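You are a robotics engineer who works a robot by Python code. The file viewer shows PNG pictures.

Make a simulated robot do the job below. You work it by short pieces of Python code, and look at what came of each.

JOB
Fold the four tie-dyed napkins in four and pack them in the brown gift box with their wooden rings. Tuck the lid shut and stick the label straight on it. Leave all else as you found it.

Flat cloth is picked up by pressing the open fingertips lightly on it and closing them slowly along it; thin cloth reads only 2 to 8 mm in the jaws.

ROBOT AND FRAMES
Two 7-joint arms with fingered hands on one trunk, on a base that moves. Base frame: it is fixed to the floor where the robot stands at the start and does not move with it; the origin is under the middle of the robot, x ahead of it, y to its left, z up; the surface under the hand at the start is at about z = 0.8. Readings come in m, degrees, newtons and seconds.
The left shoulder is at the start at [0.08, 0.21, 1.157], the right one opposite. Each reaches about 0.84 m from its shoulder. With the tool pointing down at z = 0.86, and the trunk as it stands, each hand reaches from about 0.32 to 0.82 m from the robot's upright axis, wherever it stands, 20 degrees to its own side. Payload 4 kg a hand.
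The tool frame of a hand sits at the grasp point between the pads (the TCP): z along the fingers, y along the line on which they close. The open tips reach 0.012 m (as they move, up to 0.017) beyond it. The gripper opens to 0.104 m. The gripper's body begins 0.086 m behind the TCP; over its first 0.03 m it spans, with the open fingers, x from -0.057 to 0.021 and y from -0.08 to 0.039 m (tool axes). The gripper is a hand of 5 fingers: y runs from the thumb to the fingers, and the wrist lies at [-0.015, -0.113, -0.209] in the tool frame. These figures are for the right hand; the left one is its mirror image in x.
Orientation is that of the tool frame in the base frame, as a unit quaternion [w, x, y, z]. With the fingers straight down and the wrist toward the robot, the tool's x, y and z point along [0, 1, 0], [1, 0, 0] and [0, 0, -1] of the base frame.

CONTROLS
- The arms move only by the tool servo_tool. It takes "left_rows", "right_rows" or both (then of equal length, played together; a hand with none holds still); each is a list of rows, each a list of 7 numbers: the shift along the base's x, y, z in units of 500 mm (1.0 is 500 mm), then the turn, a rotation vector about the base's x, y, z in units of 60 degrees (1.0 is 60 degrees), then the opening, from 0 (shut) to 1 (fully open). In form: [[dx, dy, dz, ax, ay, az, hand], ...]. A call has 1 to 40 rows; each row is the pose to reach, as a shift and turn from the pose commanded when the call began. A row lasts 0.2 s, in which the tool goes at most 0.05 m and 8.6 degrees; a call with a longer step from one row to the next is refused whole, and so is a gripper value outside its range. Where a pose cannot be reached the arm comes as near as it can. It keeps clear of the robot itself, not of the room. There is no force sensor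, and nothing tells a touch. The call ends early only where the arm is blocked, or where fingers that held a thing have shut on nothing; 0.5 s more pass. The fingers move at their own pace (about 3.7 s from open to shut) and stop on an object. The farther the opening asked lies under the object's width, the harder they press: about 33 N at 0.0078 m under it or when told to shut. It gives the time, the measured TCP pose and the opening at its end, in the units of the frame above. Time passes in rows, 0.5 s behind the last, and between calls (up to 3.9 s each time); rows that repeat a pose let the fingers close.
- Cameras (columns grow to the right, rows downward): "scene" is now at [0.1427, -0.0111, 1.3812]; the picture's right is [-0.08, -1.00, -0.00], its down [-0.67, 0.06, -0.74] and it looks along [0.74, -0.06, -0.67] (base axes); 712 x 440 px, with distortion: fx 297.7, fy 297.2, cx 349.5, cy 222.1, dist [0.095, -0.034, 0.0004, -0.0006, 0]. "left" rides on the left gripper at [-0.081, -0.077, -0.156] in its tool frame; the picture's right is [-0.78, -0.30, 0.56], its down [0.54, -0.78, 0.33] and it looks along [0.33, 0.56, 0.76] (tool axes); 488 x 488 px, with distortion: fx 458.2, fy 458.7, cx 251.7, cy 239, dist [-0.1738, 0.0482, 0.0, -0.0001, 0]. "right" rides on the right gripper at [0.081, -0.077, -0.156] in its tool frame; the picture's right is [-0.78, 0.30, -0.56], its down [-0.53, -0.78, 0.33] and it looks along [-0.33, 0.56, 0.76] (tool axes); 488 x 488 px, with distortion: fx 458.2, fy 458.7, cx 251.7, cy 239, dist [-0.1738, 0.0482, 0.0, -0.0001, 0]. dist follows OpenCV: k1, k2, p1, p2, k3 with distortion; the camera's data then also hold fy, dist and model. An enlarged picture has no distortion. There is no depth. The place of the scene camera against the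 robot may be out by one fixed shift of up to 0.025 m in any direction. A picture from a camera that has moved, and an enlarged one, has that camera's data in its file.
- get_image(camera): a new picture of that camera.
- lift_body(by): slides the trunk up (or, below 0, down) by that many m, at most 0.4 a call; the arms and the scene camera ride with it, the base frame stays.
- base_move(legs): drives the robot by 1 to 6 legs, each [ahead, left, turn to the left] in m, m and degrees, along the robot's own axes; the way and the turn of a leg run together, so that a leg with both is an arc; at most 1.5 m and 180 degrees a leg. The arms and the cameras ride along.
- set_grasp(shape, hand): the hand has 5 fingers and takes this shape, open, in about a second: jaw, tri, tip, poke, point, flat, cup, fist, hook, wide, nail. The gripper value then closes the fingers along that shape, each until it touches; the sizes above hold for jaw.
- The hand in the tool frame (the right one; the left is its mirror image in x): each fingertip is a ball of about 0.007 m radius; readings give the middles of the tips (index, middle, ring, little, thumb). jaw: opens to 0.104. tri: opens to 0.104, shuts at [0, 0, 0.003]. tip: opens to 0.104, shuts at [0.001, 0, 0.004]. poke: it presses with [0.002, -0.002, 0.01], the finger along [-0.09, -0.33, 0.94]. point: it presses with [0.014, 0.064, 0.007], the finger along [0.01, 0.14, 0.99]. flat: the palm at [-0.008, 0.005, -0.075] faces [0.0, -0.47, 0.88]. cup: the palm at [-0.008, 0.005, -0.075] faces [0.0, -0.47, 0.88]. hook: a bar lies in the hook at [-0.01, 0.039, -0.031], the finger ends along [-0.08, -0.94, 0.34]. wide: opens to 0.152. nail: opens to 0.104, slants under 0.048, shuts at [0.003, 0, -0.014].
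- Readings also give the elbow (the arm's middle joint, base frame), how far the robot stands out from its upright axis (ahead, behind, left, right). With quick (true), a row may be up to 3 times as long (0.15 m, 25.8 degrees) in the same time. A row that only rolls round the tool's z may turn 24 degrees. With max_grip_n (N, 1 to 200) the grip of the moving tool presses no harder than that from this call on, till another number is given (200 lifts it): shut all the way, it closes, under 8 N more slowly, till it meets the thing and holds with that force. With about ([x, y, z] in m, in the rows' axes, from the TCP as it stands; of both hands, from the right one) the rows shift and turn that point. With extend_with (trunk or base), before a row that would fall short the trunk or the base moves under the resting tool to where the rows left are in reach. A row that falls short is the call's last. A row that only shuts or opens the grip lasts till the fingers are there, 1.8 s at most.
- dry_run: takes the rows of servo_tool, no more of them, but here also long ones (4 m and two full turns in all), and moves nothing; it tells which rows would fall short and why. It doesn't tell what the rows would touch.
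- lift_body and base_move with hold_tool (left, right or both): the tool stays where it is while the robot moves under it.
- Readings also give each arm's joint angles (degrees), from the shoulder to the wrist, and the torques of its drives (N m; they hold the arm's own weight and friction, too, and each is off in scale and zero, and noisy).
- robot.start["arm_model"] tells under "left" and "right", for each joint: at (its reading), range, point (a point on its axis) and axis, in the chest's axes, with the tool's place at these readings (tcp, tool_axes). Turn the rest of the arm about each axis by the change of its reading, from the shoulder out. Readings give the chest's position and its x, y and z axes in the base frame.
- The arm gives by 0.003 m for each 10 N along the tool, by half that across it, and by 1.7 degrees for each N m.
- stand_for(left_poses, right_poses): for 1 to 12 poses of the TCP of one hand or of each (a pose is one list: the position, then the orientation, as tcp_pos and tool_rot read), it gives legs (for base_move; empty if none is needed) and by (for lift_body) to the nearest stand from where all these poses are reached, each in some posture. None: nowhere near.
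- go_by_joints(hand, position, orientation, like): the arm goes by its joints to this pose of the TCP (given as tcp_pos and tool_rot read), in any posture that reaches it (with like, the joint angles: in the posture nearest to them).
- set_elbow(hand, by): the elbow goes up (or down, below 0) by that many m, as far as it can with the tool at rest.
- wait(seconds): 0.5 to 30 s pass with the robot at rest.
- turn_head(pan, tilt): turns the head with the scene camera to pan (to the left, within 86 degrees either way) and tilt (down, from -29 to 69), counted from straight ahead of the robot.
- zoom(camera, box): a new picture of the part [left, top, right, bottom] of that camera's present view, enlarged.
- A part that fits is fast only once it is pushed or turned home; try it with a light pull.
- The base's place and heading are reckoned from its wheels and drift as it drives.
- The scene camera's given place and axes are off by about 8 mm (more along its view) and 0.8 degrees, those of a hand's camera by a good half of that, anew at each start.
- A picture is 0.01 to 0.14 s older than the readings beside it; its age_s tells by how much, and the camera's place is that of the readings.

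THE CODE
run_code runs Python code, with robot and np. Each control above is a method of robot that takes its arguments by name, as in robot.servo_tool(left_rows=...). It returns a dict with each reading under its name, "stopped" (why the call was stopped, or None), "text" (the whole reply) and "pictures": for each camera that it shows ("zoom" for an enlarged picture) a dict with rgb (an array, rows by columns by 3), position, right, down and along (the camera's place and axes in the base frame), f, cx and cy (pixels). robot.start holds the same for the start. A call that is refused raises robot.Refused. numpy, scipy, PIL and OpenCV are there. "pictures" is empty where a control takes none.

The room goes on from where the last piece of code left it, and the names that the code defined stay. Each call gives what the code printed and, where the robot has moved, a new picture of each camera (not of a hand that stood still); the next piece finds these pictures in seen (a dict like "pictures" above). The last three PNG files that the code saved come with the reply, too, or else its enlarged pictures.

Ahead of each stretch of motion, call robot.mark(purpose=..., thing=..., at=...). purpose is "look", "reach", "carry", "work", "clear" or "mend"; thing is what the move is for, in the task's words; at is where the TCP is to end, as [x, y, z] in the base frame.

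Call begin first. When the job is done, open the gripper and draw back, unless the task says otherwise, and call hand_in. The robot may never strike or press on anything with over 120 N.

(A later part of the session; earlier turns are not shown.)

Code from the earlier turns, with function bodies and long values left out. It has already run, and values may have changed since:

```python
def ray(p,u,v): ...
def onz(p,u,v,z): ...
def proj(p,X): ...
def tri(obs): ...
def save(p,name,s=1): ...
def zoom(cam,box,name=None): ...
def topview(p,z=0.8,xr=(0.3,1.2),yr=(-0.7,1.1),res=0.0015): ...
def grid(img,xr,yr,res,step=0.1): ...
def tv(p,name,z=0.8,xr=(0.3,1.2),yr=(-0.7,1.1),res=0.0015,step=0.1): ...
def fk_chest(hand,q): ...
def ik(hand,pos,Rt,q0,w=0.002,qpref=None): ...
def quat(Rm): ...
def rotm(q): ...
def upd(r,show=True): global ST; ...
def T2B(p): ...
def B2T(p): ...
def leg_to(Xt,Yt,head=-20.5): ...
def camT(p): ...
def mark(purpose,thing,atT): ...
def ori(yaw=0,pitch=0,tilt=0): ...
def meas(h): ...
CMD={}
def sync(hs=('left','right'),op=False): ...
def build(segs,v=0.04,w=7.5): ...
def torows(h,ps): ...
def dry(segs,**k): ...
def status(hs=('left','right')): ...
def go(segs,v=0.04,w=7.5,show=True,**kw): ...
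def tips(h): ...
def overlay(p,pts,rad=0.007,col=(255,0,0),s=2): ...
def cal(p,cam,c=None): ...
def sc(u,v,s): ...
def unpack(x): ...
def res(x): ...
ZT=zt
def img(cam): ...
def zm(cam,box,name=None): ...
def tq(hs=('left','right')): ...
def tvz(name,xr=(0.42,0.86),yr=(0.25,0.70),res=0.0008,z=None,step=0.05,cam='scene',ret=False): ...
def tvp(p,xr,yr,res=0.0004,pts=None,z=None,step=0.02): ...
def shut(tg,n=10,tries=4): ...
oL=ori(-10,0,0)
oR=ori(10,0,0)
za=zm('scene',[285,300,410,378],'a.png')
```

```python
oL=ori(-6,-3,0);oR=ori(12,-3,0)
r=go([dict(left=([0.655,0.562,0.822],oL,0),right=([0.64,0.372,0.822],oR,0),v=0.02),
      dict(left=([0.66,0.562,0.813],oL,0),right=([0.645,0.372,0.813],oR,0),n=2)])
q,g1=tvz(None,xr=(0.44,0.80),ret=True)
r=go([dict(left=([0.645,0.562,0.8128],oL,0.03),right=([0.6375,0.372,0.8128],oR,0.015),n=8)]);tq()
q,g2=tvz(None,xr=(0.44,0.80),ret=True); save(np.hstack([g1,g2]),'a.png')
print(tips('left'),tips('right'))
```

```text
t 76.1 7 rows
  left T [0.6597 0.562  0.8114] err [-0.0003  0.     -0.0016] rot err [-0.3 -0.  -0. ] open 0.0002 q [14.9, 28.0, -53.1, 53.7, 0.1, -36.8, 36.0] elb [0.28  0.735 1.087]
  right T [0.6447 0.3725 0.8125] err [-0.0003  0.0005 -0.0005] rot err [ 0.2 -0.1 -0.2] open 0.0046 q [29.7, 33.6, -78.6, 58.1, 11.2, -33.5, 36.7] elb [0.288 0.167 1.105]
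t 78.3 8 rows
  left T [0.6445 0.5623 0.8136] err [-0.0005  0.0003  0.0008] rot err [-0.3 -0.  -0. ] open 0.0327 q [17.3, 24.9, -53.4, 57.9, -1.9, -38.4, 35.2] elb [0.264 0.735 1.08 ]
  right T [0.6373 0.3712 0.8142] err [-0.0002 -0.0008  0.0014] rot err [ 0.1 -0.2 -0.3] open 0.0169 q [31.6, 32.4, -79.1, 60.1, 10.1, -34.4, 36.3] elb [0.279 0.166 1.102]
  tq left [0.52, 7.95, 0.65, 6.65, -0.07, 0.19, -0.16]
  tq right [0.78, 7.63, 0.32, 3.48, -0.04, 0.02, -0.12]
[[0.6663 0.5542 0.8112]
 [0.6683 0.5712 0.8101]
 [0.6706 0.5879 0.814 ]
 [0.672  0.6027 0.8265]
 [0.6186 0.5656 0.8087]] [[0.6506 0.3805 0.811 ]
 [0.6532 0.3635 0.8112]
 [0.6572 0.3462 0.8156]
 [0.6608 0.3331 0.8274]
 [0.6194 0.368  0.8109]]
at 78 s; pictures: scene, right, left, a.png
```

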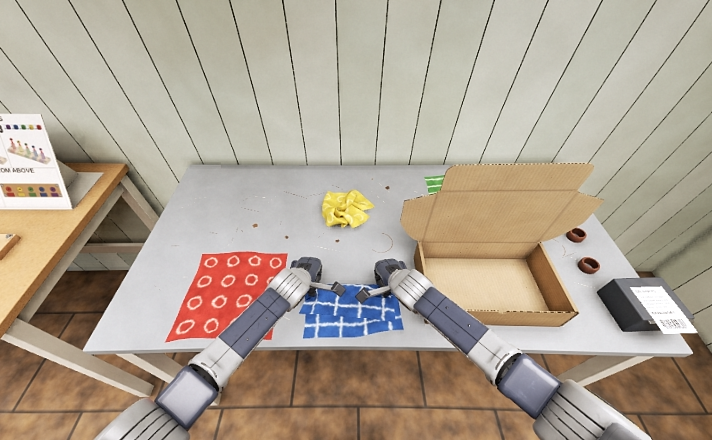

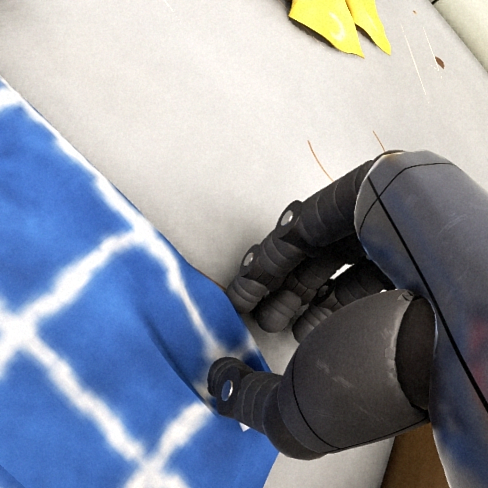

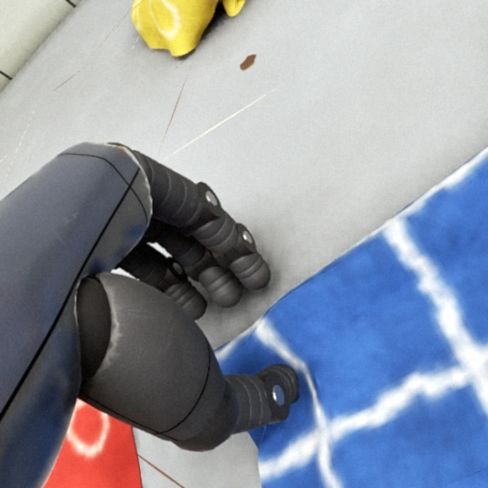

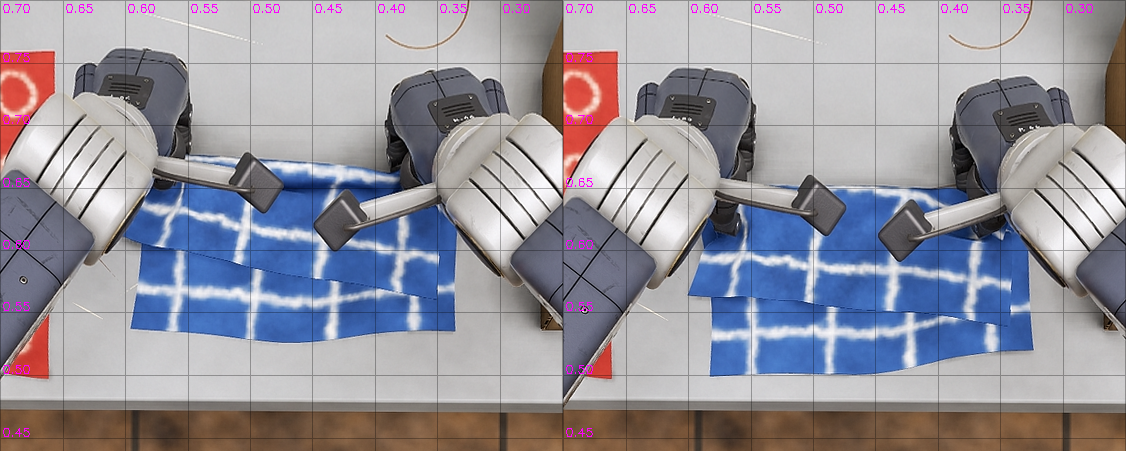

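```python
def lev(op,d=0.0014): return -np.degrees(np.arctan(d/(op+0.014)))
def spread(hs,op0,op1,z,d=0.0022,n=16):
    """hs: hand -> (thumb xy, yaw); the thumb stays, the fingers go out"""
    segs=[]
    for i in range(n+1):
        op=op0+(op1-op0)*i/n; s={'n':1}
        for h,(xy,yaw) in hs.items():
            Rm=ori(yaw,lev(op,d),0); c=np.array([xy[0],xy[1],0])+Rm[:,1]*(op/2+0.007); c[2]=z
            s[h]=(c,Rm,op)
        segs.append(s)
    return segs
sp=spread({'left':([0.546,0.565],-6),'right':([0.531,0.362],8)},0.02,0.102,0.8112)
up=lambda s,dz:{h:(s[h][0]+[0,0,dz],s[h][1],s[h][2]) for h in('left','right') if h in s}
r=go([dict(left=([0.645,0.562,0.83],None,0.033),right=([0.637,0.372,0.83],None,0.022),n=1),
      dict(up(sp[0],0.018),v=0.025),dict(up(sp[0],0),n=3)]);tq()
q,g1=tvz(None,xr=(0.44,0.80),ret=True)
r=go(sp[1:]);tq()
q,g2=tvz(None,xr=(0.44,0.80),ret=True); save(np.hstack([g1,g2]),'a.png')
print(tips('left'),tips('right'))
```

```text
t 80.6 8 rows
  left T [0.5628 0.5637 0.8122] err [-0.      0.0005  0.001 ] rot err [-0.3  0.  -0. ] open 0.0205 q [30.9, 5.0, -53.9, 74.9, -12.2, -39.5, 25.5] elb [0.162 0.708 1.057]
  right T [0.5475 0.3648 0.8134] err [-0.0003  0.0004  0.0022] rot err [-0.  -0.2  0.1] open 0.0201 q [69.1, 14.3, -101.2, 78.7, -7.1, -39.2, 32.9] elb [0.165 0.187 1.067]
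  tq left [0.06, 2.21, 0.09, 6.34, 0.05, 0.27, -0.06]
  tq right [0.15, 3.07, -0.26, 3.97, 0.0, 0.28, -0.07]
t 84.3 16 rows
  left T [0.6028 0.5591 0.8104] err [-0.0009  0.0002 -0.0008] rot err [-0.1 -0.1 -0. ] open 0.0977 q [21.9, 17.4, -54.1, 66.1, -5.7, -42.4, 32.7] elb [0.226 0.73  1.067]
  right T [0.5879 0.37   0.8112] err [-0.0006 -0.0001  0.    ] rot err [-0.  -0.5 -0.1] open 0.0975 q [42.4, 22.6, -82.1, 70.3, 0.1, -41.2, 37.4] elb [0.226 0.175 1.079]
  tq left [1.24, 6.63, 0.66, 9.29, -0.16, 0.67, -0.02]
  tq right [0.48, 6.71, 0.73, 4.66, -0.18, 0.48, 0.0]
[[0.6551 0.547  0.807 ]
 [0.663  0.5642 0.8075]
 [0.6643 0.5807 0.8122]
 [0.6627 0.5965 0.8306]
 [0.5424 0.5656 0.8087]] [[0.6425 0.3837 0.8092]
 [0.6485 0.3678 0.809 ]
 [0.6493 0.3506 0.8116]
 [0.6458 0.334  0.829 ]
 [0.5269 0.3616 0.8083]]
at 84 s; pictures: scene, right, left, a.png
```

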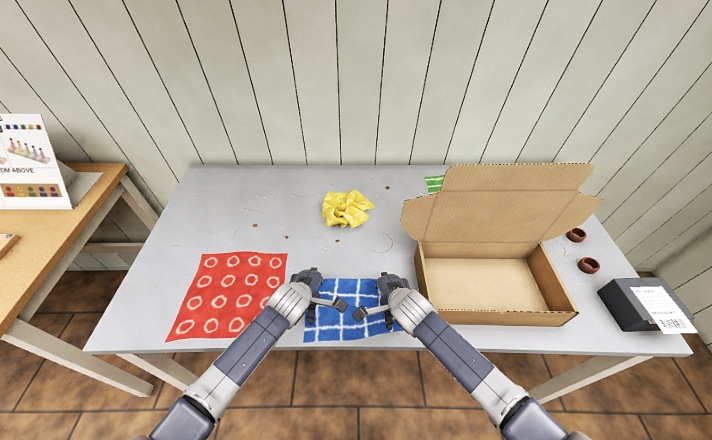

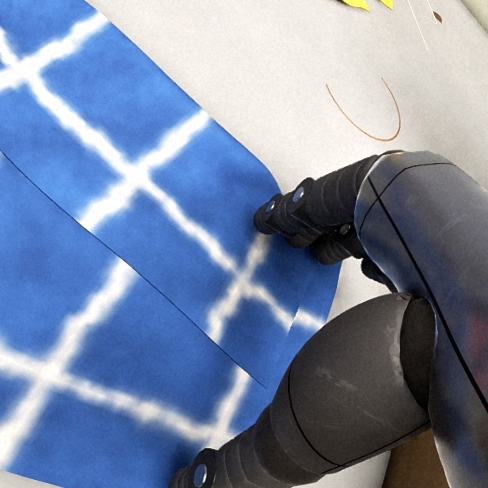

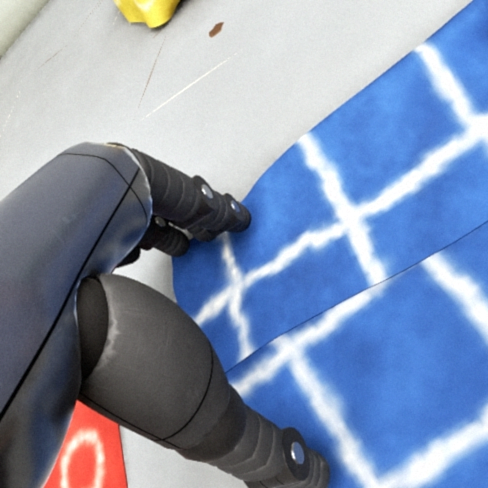

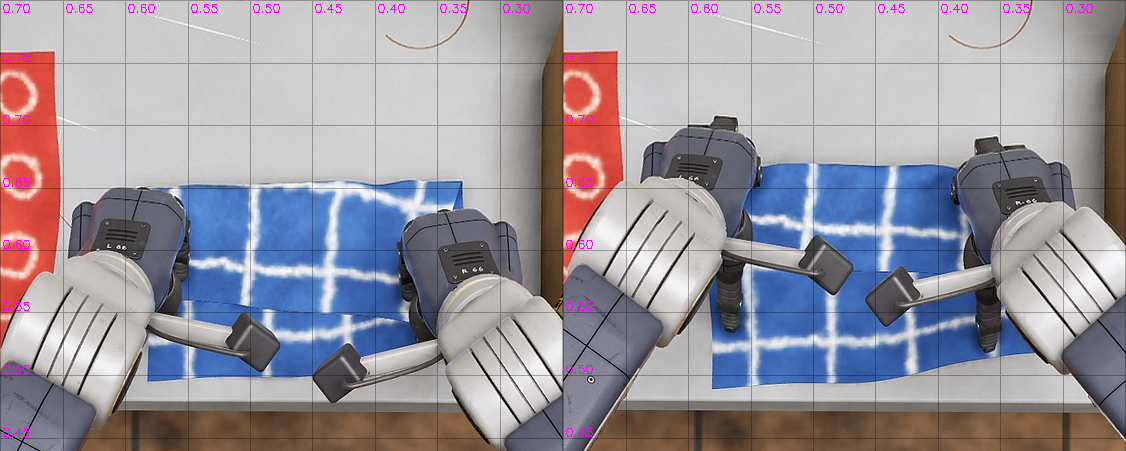

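```python
sp=spread({'left':([0.576,0.565],-6),'right':([0.566,0.364],8)},0.022,0.102,0.8100,d=0.0016)
for i,s in enumerate(sp):
    for h in('left','right'): s[h][0][2]-=0.0018*i/16
r=go([dict(left=(CMD['left'][0]+[0,0,0.014],None,0.098),right=(CMD['right'][0]+[0,0,0.014],None,0.098),n=1),
      dict(up(sp[0],0.014),n=14),dict(up(sp[0],0),n=3)]);tq()
r=go(sp[1:]);tq()
q=tvz('a.png',xr=(0.44,0.80))
print(tips('left'),tips('right'))
```

```text
t 88.9 18 rows
  left T [0.5927 0.5632 0.8124] err [-0.0012  0.0001  0.0024] rot err [ 0. -0.  0.] open 0.0226 q [26.0, 14.5, -56.3, 68.6, -7.9, -41.2, 31.8] elb [0.209 0.729 1.064]
  right T [0.5826 0.3667 0.8131] err [-0.0013  0.0002  0.0031] rot err [-0.  -0.3 -0.1] open 0.022 q [45.9, 20.5, -83.2, 71.6, -1.9, -40.0, 36.0] elb [0.213 0.178 1.076]
  tq left [-0.19, 5.13, 0.52, 5.56, -0.11, 0.42, -0.02]
  tq right [-0.09, 5.21, -0.02, 2.67, 0.0, 0.11, 0.0]
t 92.6 16 rows
  left T [0.6328 0.5586 0.8093] err [-0.0009 -0.0004  0.0011] rot err [-0.2 -0.5 -0.2] open 0.1011 q [17.5, 24.6, -54.6, 58.5, -1.3, -40.3, 35.5] elb [0.262 0.735 1.079]
  right T [0.6233 0.3726 0.8105] err [-0.0001  0.0005  0.0023] rot err [-0.  -0.6 -0. ] open 0.0956 q [30.9, 29.4, -76.2, 61.8, 5.4, -38.9, 39.6] elb [0.269 0.175 1.093]
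  tq left [0.72, 8.74, 0.68, 6.23, -0.13, 0.46, -0.09]
  tq right [0.8, 8.29, 0.65, 2.79, -0.14, 0.11, -0.07]
[[0.6901 0.5462 0.808 ]
 [0.693  0.5638 0.8064]
 [0.6931 0.5797 0.8101]
 [0.6924 0.596  0.8295]
 [0.5712 0.5651 0.8073]] [[0.6801 0.3868 0.8085]
 [0.6853 0.3703 0.8088]
 [0.6854 0.3529 0.8121]
 [0.6841 0.3383 0.8303]
 [0.5617 0.3637 0.808 ]]
at 93 s; pictures: scene, right, left, a.png
```

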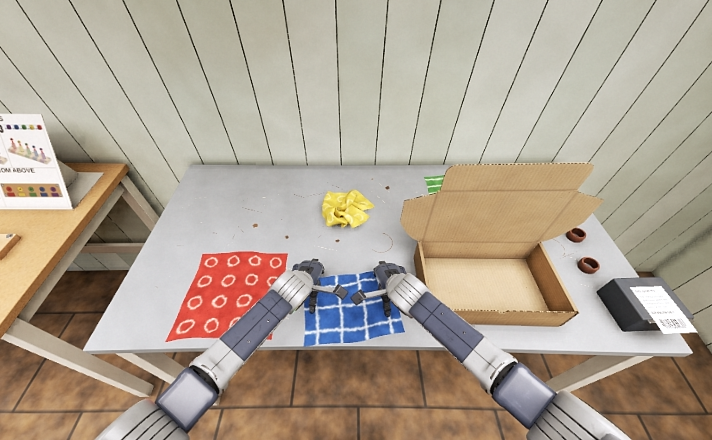

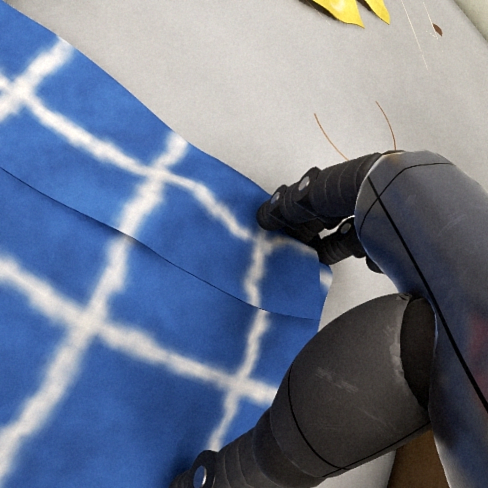

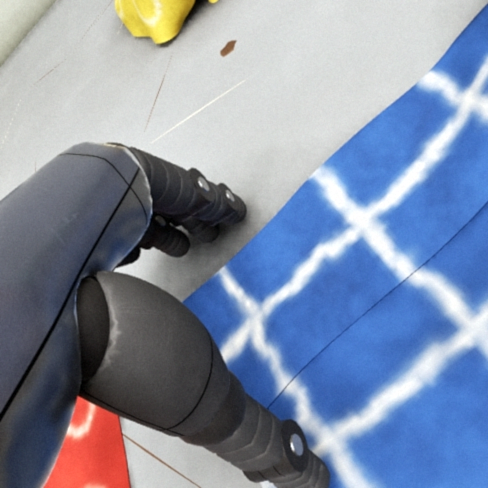

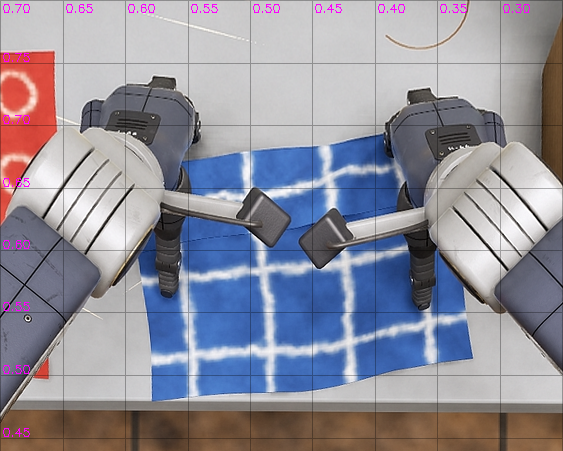

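```python
def press_close(hs,op,op1,z=0.8085,d=0.0014,n=None):
    """hs: hand -> (centre xy, yaw); returns hover, press and closing segments"""
    hov={h:(list(xy)+[z+0.016],ori(yaw,lev(op,d),0),op) for h,(xy,yaw) in hs.items()}
    prs={h:(list(xy)+[z],ori(yaw,lev(op,d),0),op) for h,(xy,yaw) in hs.items()}; prs['n']=4
    cl={h:(list(xy)+[z+0.0004],ori(yaw,lev(max(op1,0.05),d),0),op1) for h,(xy,yaw) in hs.items()}; cl['n']=n or int(np.ceil((op-op1)/0.006))
    return hov,prs,cl
hs={'left':([0.545,0.556],0),'right':([0.5695,0.364],14)}
hov,prs,cl=press_close(hs,0.088,0.045)
r=go([dict(left=(CMD['left'][0]+[0,0,0.017],None,0.1),right=(CMD['right'][0]+[0,0,0.017],None,0.098),n=1),dict(hov,v=0.025),prs,cl])
q=tvz('a.png',xr=(0.44,0.80))
print(tips('left'),tips('right'))
```

```text
t 99.7 17 rows
  left T [0.5461 0.5556 0.8121] err [ 0.0011 -0.0004  0.0032] rot err [-0.1 -0.2 -0. ] open 0.045 q [26.5, 3.9, -53.3, 76.5, -19.5, -45.7, 37.6] elb [0.159 0.704 1.057]
  right T [0.571  0.3645 0.812 ] err [0.0015 0.0005 0.0031] rot err [ 0.1 -0.4 -0.1] open 0.0429 q [52.5, 22.3, -90.1, 73.6, 6.0, -38.6, 27.0] elb [0.209 0.164 1.079]
[[0.5755 0.5491 0.8094]
 [0.5756 0.567  0.8088]
 [0.5765 0.5825 0.8131]
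 [0.5774 0.5985 0.8247]
 [0.5166 0.5555 0.8088]] [[0.5994 0.3775 0.809 ]
 [0.6039 0.3614 0.8093]
 [0.6065 0.3442 0.8119]
 [0.6119 0.3301 0.8248]
 [0.546  0.359  0.8089]]
at 100 s; pictures: scene, right, left, a.png
```

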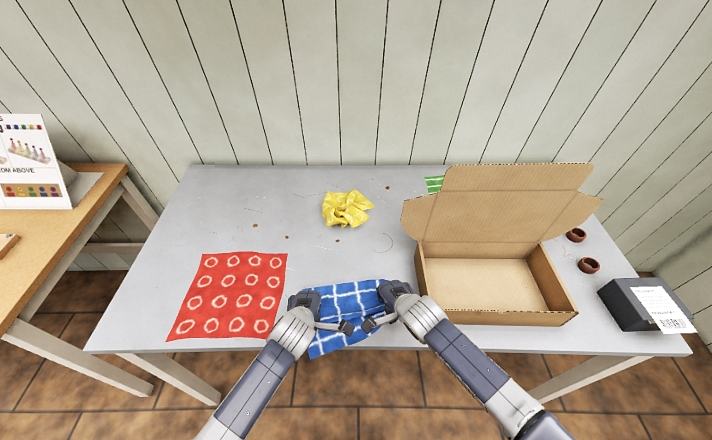

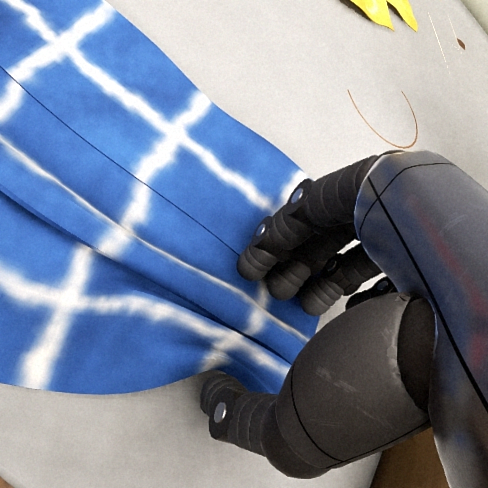

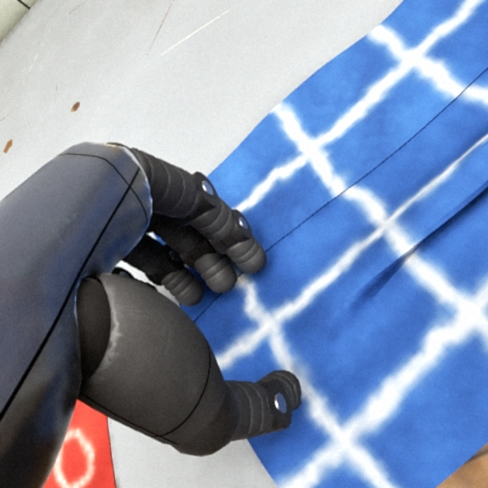

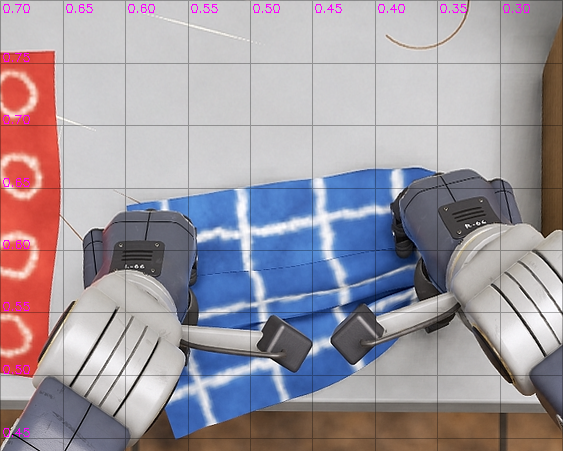

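```python
r=shut({'left':([0.543,0.556,0.8095],ori(0,-2.6,0)),'right':([0.5685,0.364,0.8098],ori(14,-1.8,0))})
q=tvz('a.png',xr=(0.44,0.80))
print(tips('left'),tips('right'))
```

```text
left T [0.5424 0.5549 0.8106] err [-0.0006 -0.0011  0.0008] rot err [-0.3 -0.3  0. ] open 0.0036 q [27.4, 1.8, -52.7, 76.9, -21.8, -43.2, 37.5] elb [0.149 0.699 1.057]
  right T [0.568  0.3643 0.8115] err [-0.0005  0.0003  0.0014] rot err [ 0.2 -0.4  0. ] open 0.0049 q [54.6, 21.4, -91.4, 74.1, 5.2, -37.7, 26.5] elb [0.203 0.165 1.078]
[[0.5513 0.5485 0.808 ]
 [0.55   0.5671 0.8089]
 [0.5474 0.5834 0.8117]
 [0.5495 0.597  0.8231]
 [0.5441 0.5562 0.8127]] [[0.5772 0.3729 0.8084]
 [0.5811 0.3551 0.809 ]
 [0.5806 0.3385 0.8112]
 [0.5859 0.3245 0.8228]
 [0.5663 0.3643 0.8115]]
at 106 s; pictures: scene, right, left, a.png
```

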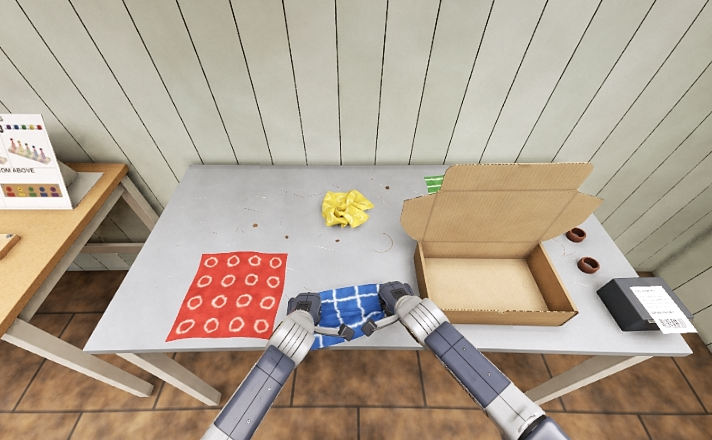

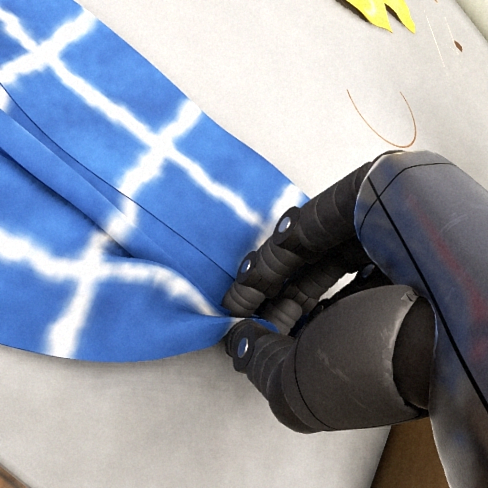

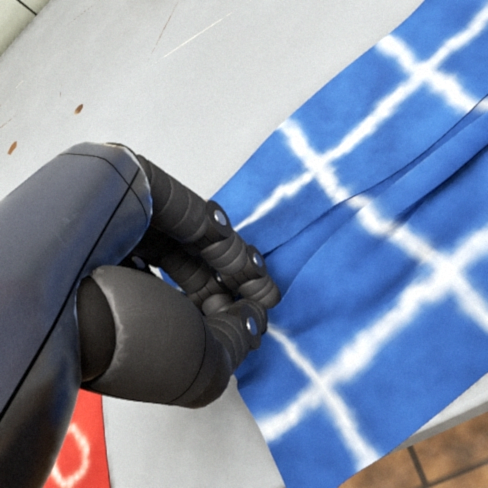

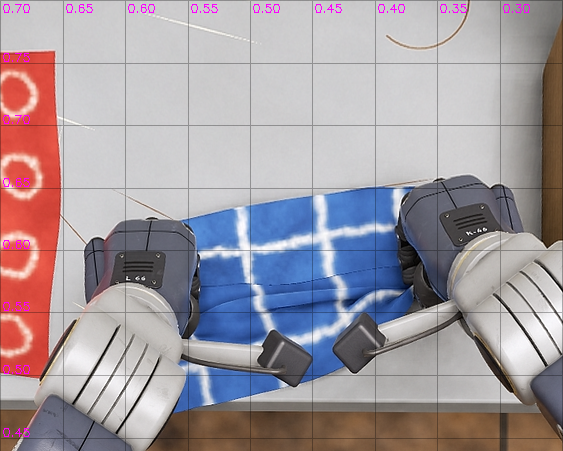

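```python
oL=ori(-8,0,0);oR=ori(10,0,0)
r=go([dict(left=([0.545,0.556,0.83],None,0),right=([0.568,0.364,0.83],None,0),n=2),
      dict(left=([0.66,0.566,0.97],oL,0),right=([0.66,0.372,0.97],oR,0),v=0.03)])
zm('scene',[270,190,440,320],'a.png');
```

```text
t 109.3 9 rows
  left T [0.6599 0.5667 0.9681] err [-0.0001  0.0007 -0.0019] rot err [-0.2  0.1  0.2] open 0.0015 q [20.2, 34.2, -50.6, 79.3, 11.5, -67.3, 24.7] elb [0.302 0.755 1.102]
  right T [0.6597 0.3715 0.9685] err [-0.0003 -0.0005 -0.0015] rot err [ 0.1 -0.3 -0.1] open 0.0023 q [31.3, 44.1, -71.8, 79.8, 22.6, -62.2, 32.1] elb [0.32  0.143 1.138]
at 109 s; pictures: scene, right, left, a.png
```

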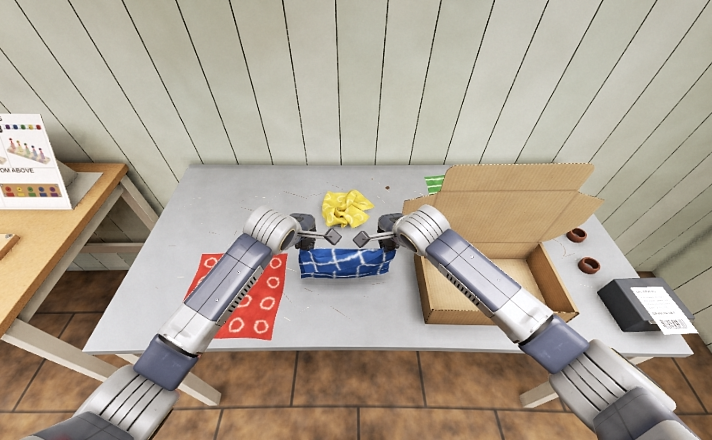

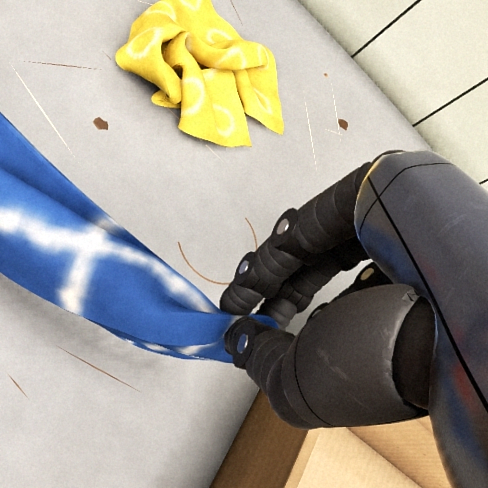

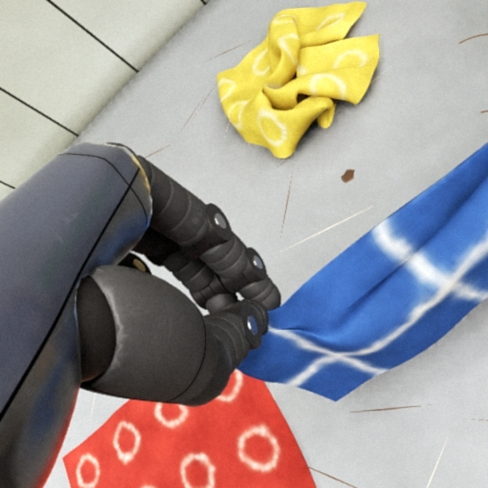

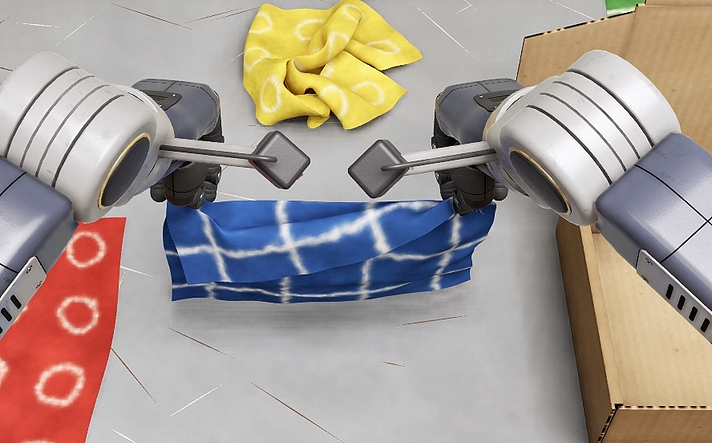

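```python
def onx(p,u,v,x):
    o,d=ray(p,u,v); return o+d*(x-o[0])/d[0]
za=zm('scene',[290,235,405,300],'a.png')
zb=zm('scene',[270,190,440,320])
for uv in[(350,201),(380,257),(366,290),(366,299),(173,300),(470,280)]: print(uv,onx(zb,*uv,0.667))
```

```text
(350, 201) [0.667  0.454  0.9574]
(380, 257) [0.667  0.4293 0.8801]
(366, 290) [0.667  0.4394 0.8288]
(366, 299) [0.667  0.4391 0.8139]
(173, 300) [0.667  0.603  0.8133]
(470, 280) [0.667  0.3538 0.8444]
at 110 s; pictures: a.png
```

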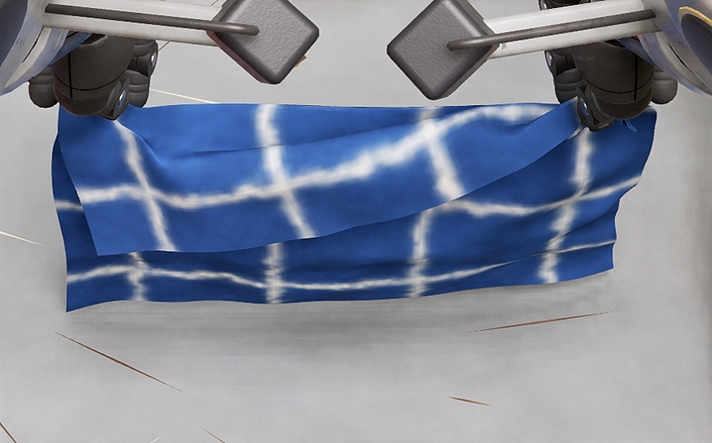

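```python
oL=ori(-8,-2,0);oR=ori(8,-2,0)
r=go([dict(left=([0.70,0.578,0.96],oL,0),right=([0.70,0.382,0.96],oR,0),v=0.02),
      dict(left=([0.695,0.578,0.94],oL,0),right=([0.695,0.382,0.935],oR,0),n=2),
      dict(left=([0.62,0.578,0.875],oL,0),right=([0.62,0.382,0.87],oR,0),v=0.015),
      dict(left=([0.575,0.578,0.825],oL,0),right=([0.575,0.382,0.822],oR,0),v=0.015),
      dict(left=([0.562,0.578,0.8135],oL,0),right=([0.562,0.382,0.8125],oR,0),n=2)])
q=tvz('a.png',xr=(0.44,0.80))
```

```text
t 114.8 19 rows
  left T [0.5611 0.578  0.8122] err [-0.0009  0.     -0.0013] rot err [ 0.1  0.1 -0.2] open 0.0015 q [34.0, 4.9, -53.4, 75.8, -6.5, -40.7, 16.3] elb [0.161 0.707 1.057]
  right T [0.5622 0.3825 0.8144] err [0.0002 0.0005 0.0019] rot err [-0.1 -0.7  0.2] open 0.0023 q [50.8, 16.3, -87.2, 75.3, -6.3, -41.8, 36.2] elb [0.193 0.189 1.069]
at 115 s; pictures: scene, right, left, a.png
```

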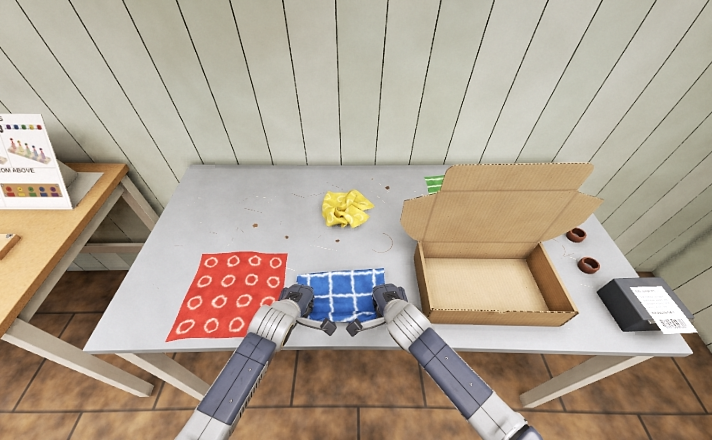

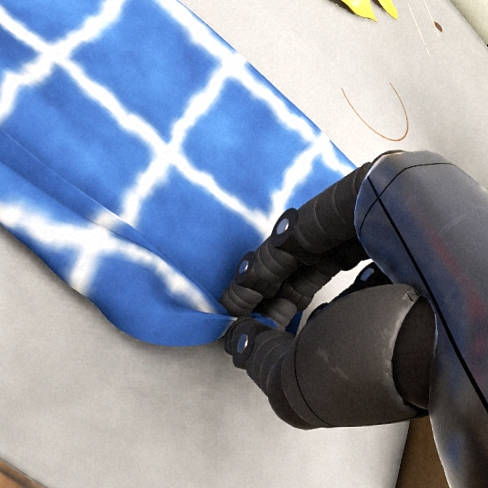

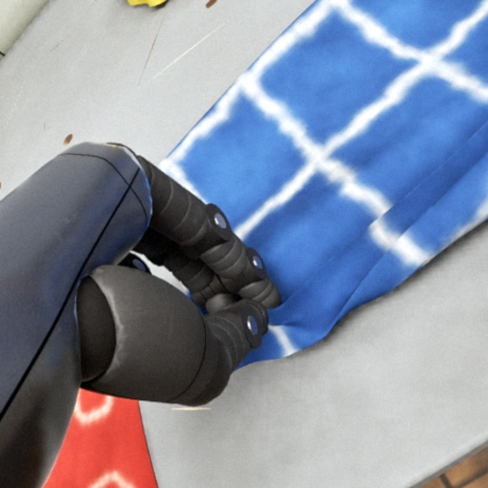

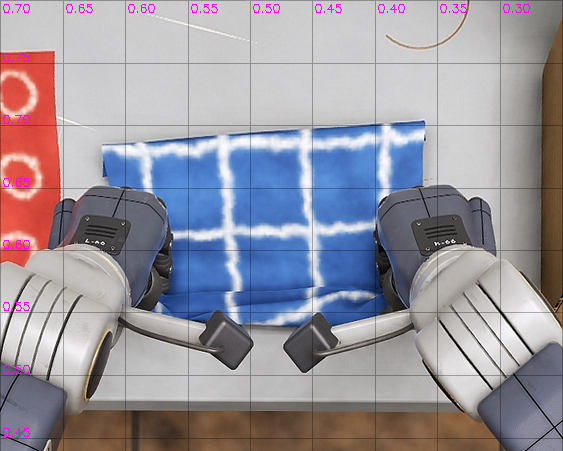

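```python
def spread_back(hs,op0,op1,z0,z1,d=0.0022,n=16):
    segs=[]
    for i in range(1,n+1):
        op=op0+(op1-op0)*i/n; s={'n':1}
        for h,(xy,yaw) in hs.items():
            Rm=ori(yaw,max(-3,lev(op,d)),0); c=np.array([xy[0],xy[1],0])-Rm[:,1]*(op/2+0.007); c[2]=z0+(z1-z0)*i/n
            s[h]=(c,Rm,op)
        segs.append(s)
    return segs
r=go(spread_back({'left':([0.569,0.577],-8),'right':([0.569,0.383],8)},0.0,0.075,0.812,0.8105,n=14))
q=tvz('a.png',xr=(0.42,0.80))
```

```text
t 118.1 14 rows
  left T [0.5244 0.584  0.81  ] err [-0.0006  0.0008 -0.0005] rot err [ 0.1 -0.2 -0. ] open 0.0802 q [38.2, -5.8, -48.2, 81.8, -7.6, -39.2, 4.8] elb [0.114 0.671 1.059]
  right T [0.5243 0.3761 0.8105] err [-0.0007 -0.0007  0.    ] rot err [ 0.  -0.5  0.2] open 0.0766 q [74.5, 14.7, -110.1, 81.1, -8.7, -42.4, 36.6] elb [0.16  0.181 1.068]
at 118 s; pictures: scene, right, left, a.png
```

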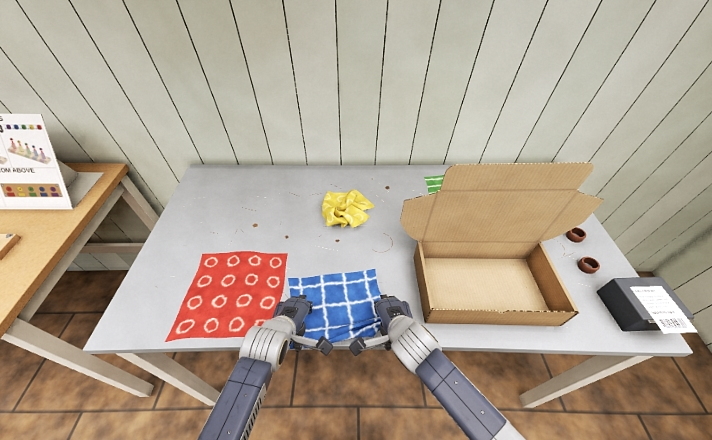

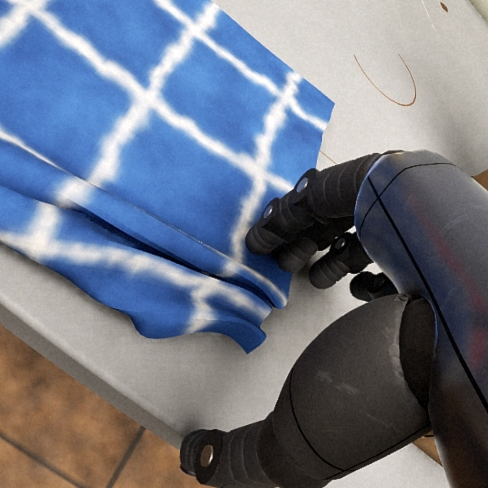

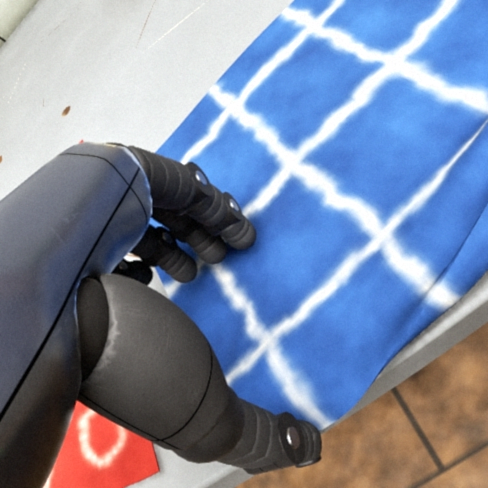

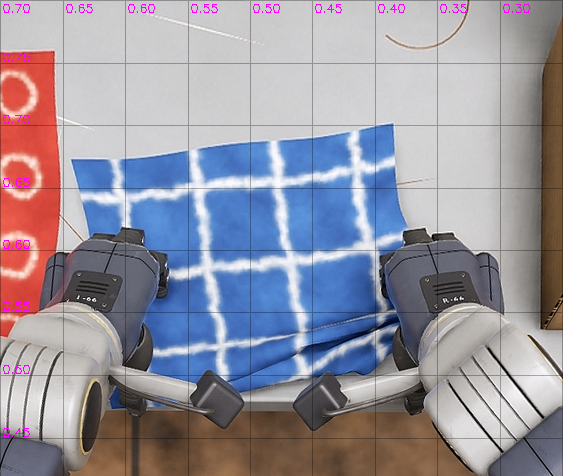

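```python
oL=ori(-8,1.0,0);oR=ori(8,1.0,0)
r=go([dict(left=([0.525,0.583,0.8098],oL,0.075),right=([0.525,0.377,0.8098],oR,0.075),n=2),
      dict(left=([0.468,0.583,0.8098],oL,0.075),right=([0.472,0.377,0.8098],oR,0.075),v=0.008)])
zm('scene',[260,270,420,380],'a.png');print(tips('left'),tips('right'))
```

```text
t 121.5 10 rows
  left T [0.4689 0.5837 0.8114] err [0.0009 0.0007 0.0016] rot err [-0.3 -0.7  0.2] open 0.0256 q [39.0, -18.7, -40.2, 89.7, -7.6, -39.0, -7.3] elb [0.064 0.627 1.077]
  right T [0.4723 0.377  0.8117] err [ 0.0003 -0.      0.0019] rot err [ 0.1 -1.  -0.1] open 0.0747 q [84.5, 22.1, -130.9, 88.6, -11.8, -46.7, 50.5] elb [0.153 0.14  1.083]
[[0.4861 0.5747 0.8079]
 [0.4893 0.5924 0.8083]
 [0.4854 0.6085 0.8107]
 [0.4899 0.6244 0.8233]
 [0.4487 0.587  0.8088]] [[0.5149 0.3883 0.8076]
 [0.5172 0.3731 0.8089]
 [0.5213 0.3557 0.8108]
 [0.5211 0.3415 0.8252]
 [0.4278 0.371  0.8088]]
at 122 s; pictures: scene, right, left, a.png
```

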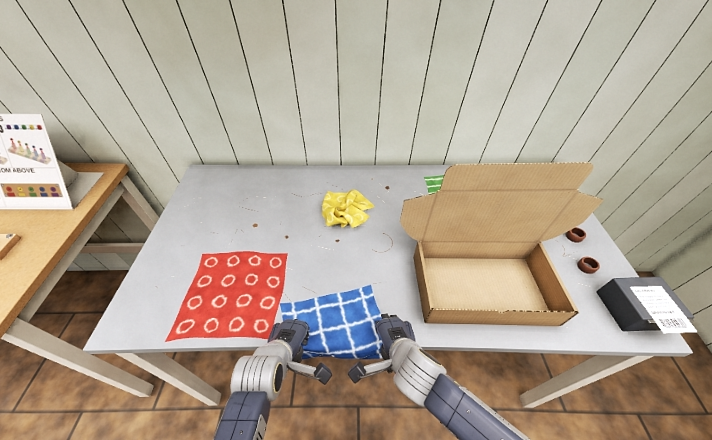

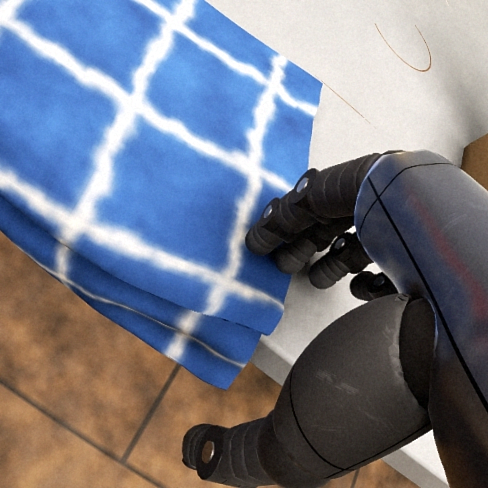

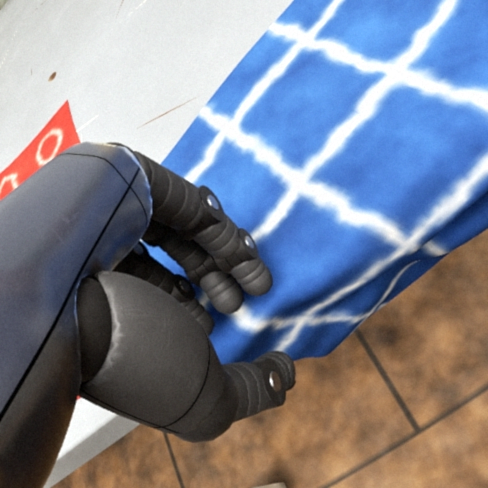

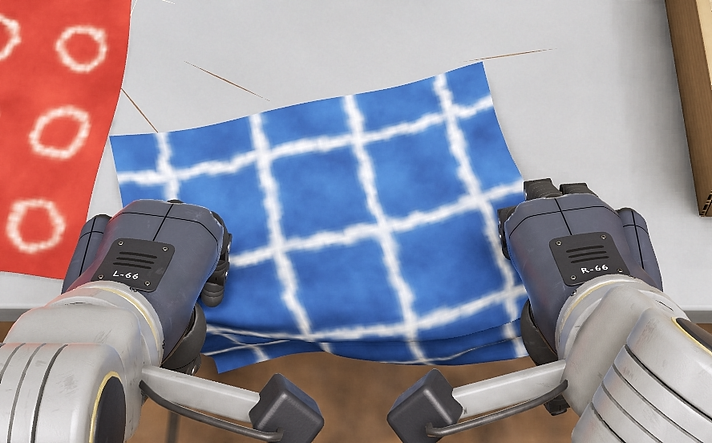

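```python
CMD['left'][2]=0.028
oL=ori(-8,2.0,0);oR=ori(8,1.5,0)
r=go([dict(left=([0.475,0.583,0.8095],oL,0.03),right=([0.475,0.377,0.8098],oR,0.077),n=1),
      dict(left=([0.535,0.575,0.8095],oL,0.03),right=([0.505,0.372,0.8098],oR,0.077),v=0.008)])
zm('scene',[260,270,420,380],'a.png');print(tips('left'),tips('right'))
```

```text
t 125.8 9 rows
  left T [0.5347 0.5758 0.8121] err [-0.0003  0.0008  0.0026] rot err [-0.3 -0.5  0.3] open 0.0323 q [37.7, 1.3, -55.1, 79.2, -6.6, -45.1, 13.4] elb [0.145 0.697 1.056]
  right T [0.5042 0.3728 0.8122] err [-0.0008  0.0008  0.0024] rot err [ 0.2 -1.1 -0. ] open 0.0775 q [78.6, 17.5, -117.1, 84.2, -6.6, -45.5, 38.8] elb [0.157 0.165 1.073]
[[0.5565 0.5663 0.8082]
 [0.5587 0.5835 0.8072]
 [0.5601 0.5995 0.8111]
 [0.5652 0.6148 0.8237]
 [0.5124 0.5787 0.8097]] [[0.5475 0.3853 0.808 ]
 [0.5521 0.3688 0.8081]
 [0.5533 0.3515 0.8122]
 [0.5566 0.3378 0.8258]
 [0.4586 0.3664 0.809 ]]
at 126 s; pictures: scene, right, left, a.png
```

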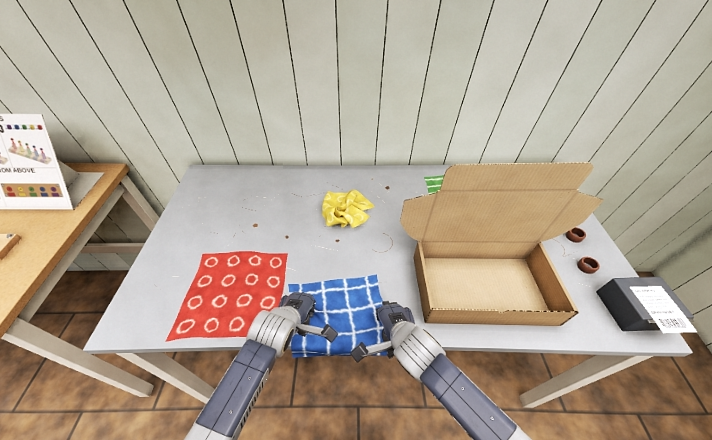

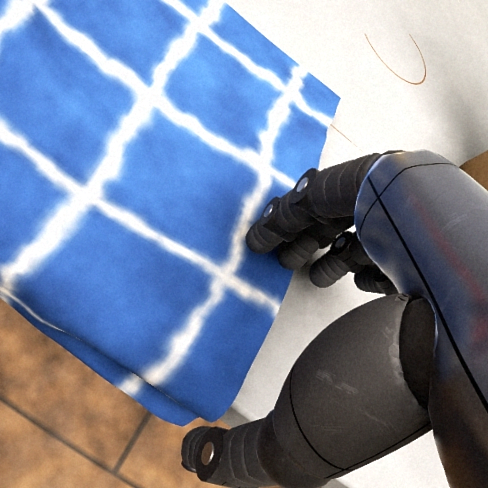

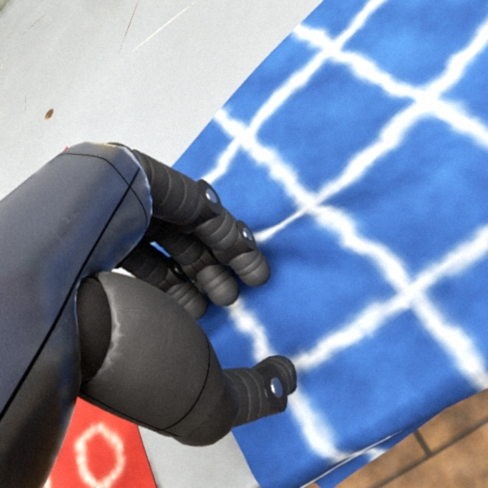

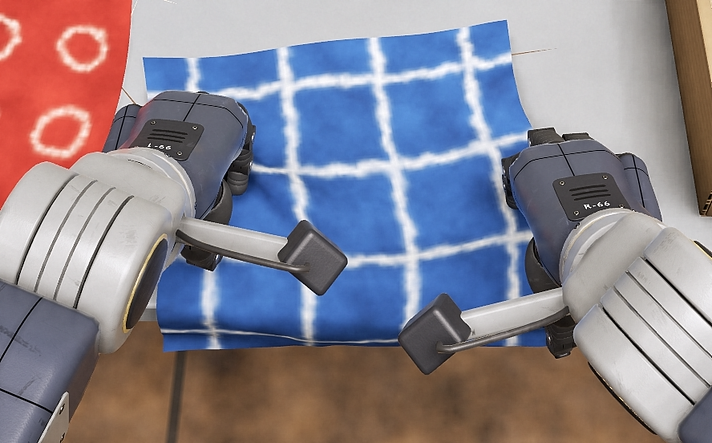

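```python
r=go([dict(left=([0.625,0.563,0.8095],oL,0.032),right=([0.582,0.364,0.8098],oR,0.078),v=0.01),
      dict(left=([0.625,0.563,0.828],ori(-8,-0.7,0),0.05),right=([0.59,0.366,0.828],ori(10,-0.7,0),0.085),n=2),
      dict(left=([0.62,0.563,0.828],ori(-8,-0.7,0),0.104),right=([0.62,0.368,0.828],ori(10,-0.7,0),0.104),n=9)])
q=tvz('a.png',xr=(0.44,0.82))
```

```text
t 132.1 21 rows
  left T [0.6197 0.5635 0.8265] err [-0.0003  0.0005 -0.0015] rot err [ 0.  -0.1  0.1] open 0.0984 q [23.4, 21.7, -56.9, 66.1, 0.4, -44.2, 29.4] elb [0.244 0.74  1.074]
  right T [0.6195 0.3679 0.8272] err [-0.0005 -0.0001 -0.0008] rot err [ 0.1  0.  -0. ] open 0.1024 q [35.1, 29.0, -77.0, 66.8, 9.1, -41.9, 33.1] elb [0.261 0.168 1.093]
at 132 s; pictures: scene, right, left, a.png
```

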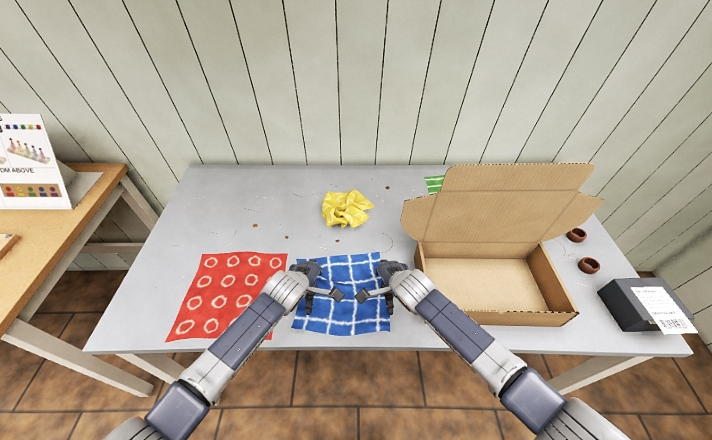

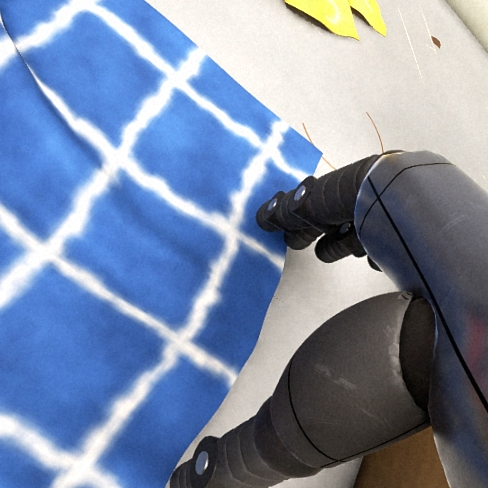

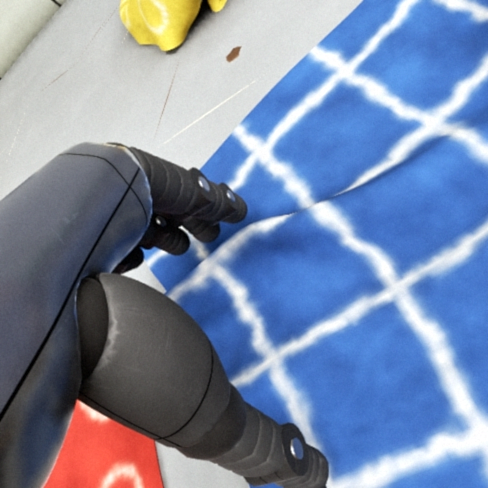

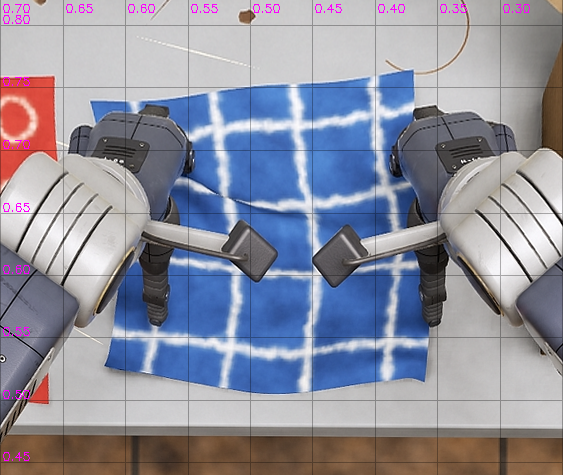

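```python
r=go([dict(left=([0.645,0.572,0.835],ori(-12,-1.1,0),0.062),right=([0.637,0.395,0.828],ori(14,-0.7,0),0.1),n=7),
      dict(left=([0.648,0.572,0.8095],ori(-12,-1.1,0),0.062),n=4),
      dict(left=([0.648,0.572,0.8085],ori(-12,-0.7,0),0.104),n=9),
      dict(left=([0.648,0.572,0.826],ori(-12,-0.7,0),0.1),n=2)])
q=tvz('a.png',xr=(0.44,0.82))
```

```text
t 143.0 22 rows
  left T [0.6471 0.5716 0.8245] err [-0.0009 -0.0004 -0.0015] rot err [-0.1  0.   0.1] open 0.0984 q [22.4, 28.0, -58.3, 59.3, 10.3, -40.1, 22.7] elb [0.274 0.752 1.087]
  right T [0.6368 0.3949 0.8269] err [-0.0002 -0.0001 -0.0011] rot err [ 0.1 -0.4  0. ] open 0.0944 q [26.7, 33.2, -75.1, 61.1, 13.0, -39.1, 32.7] elb [0.289 0.177 1.103]
at 143 s; pictures: scene, right, left, a.png
```

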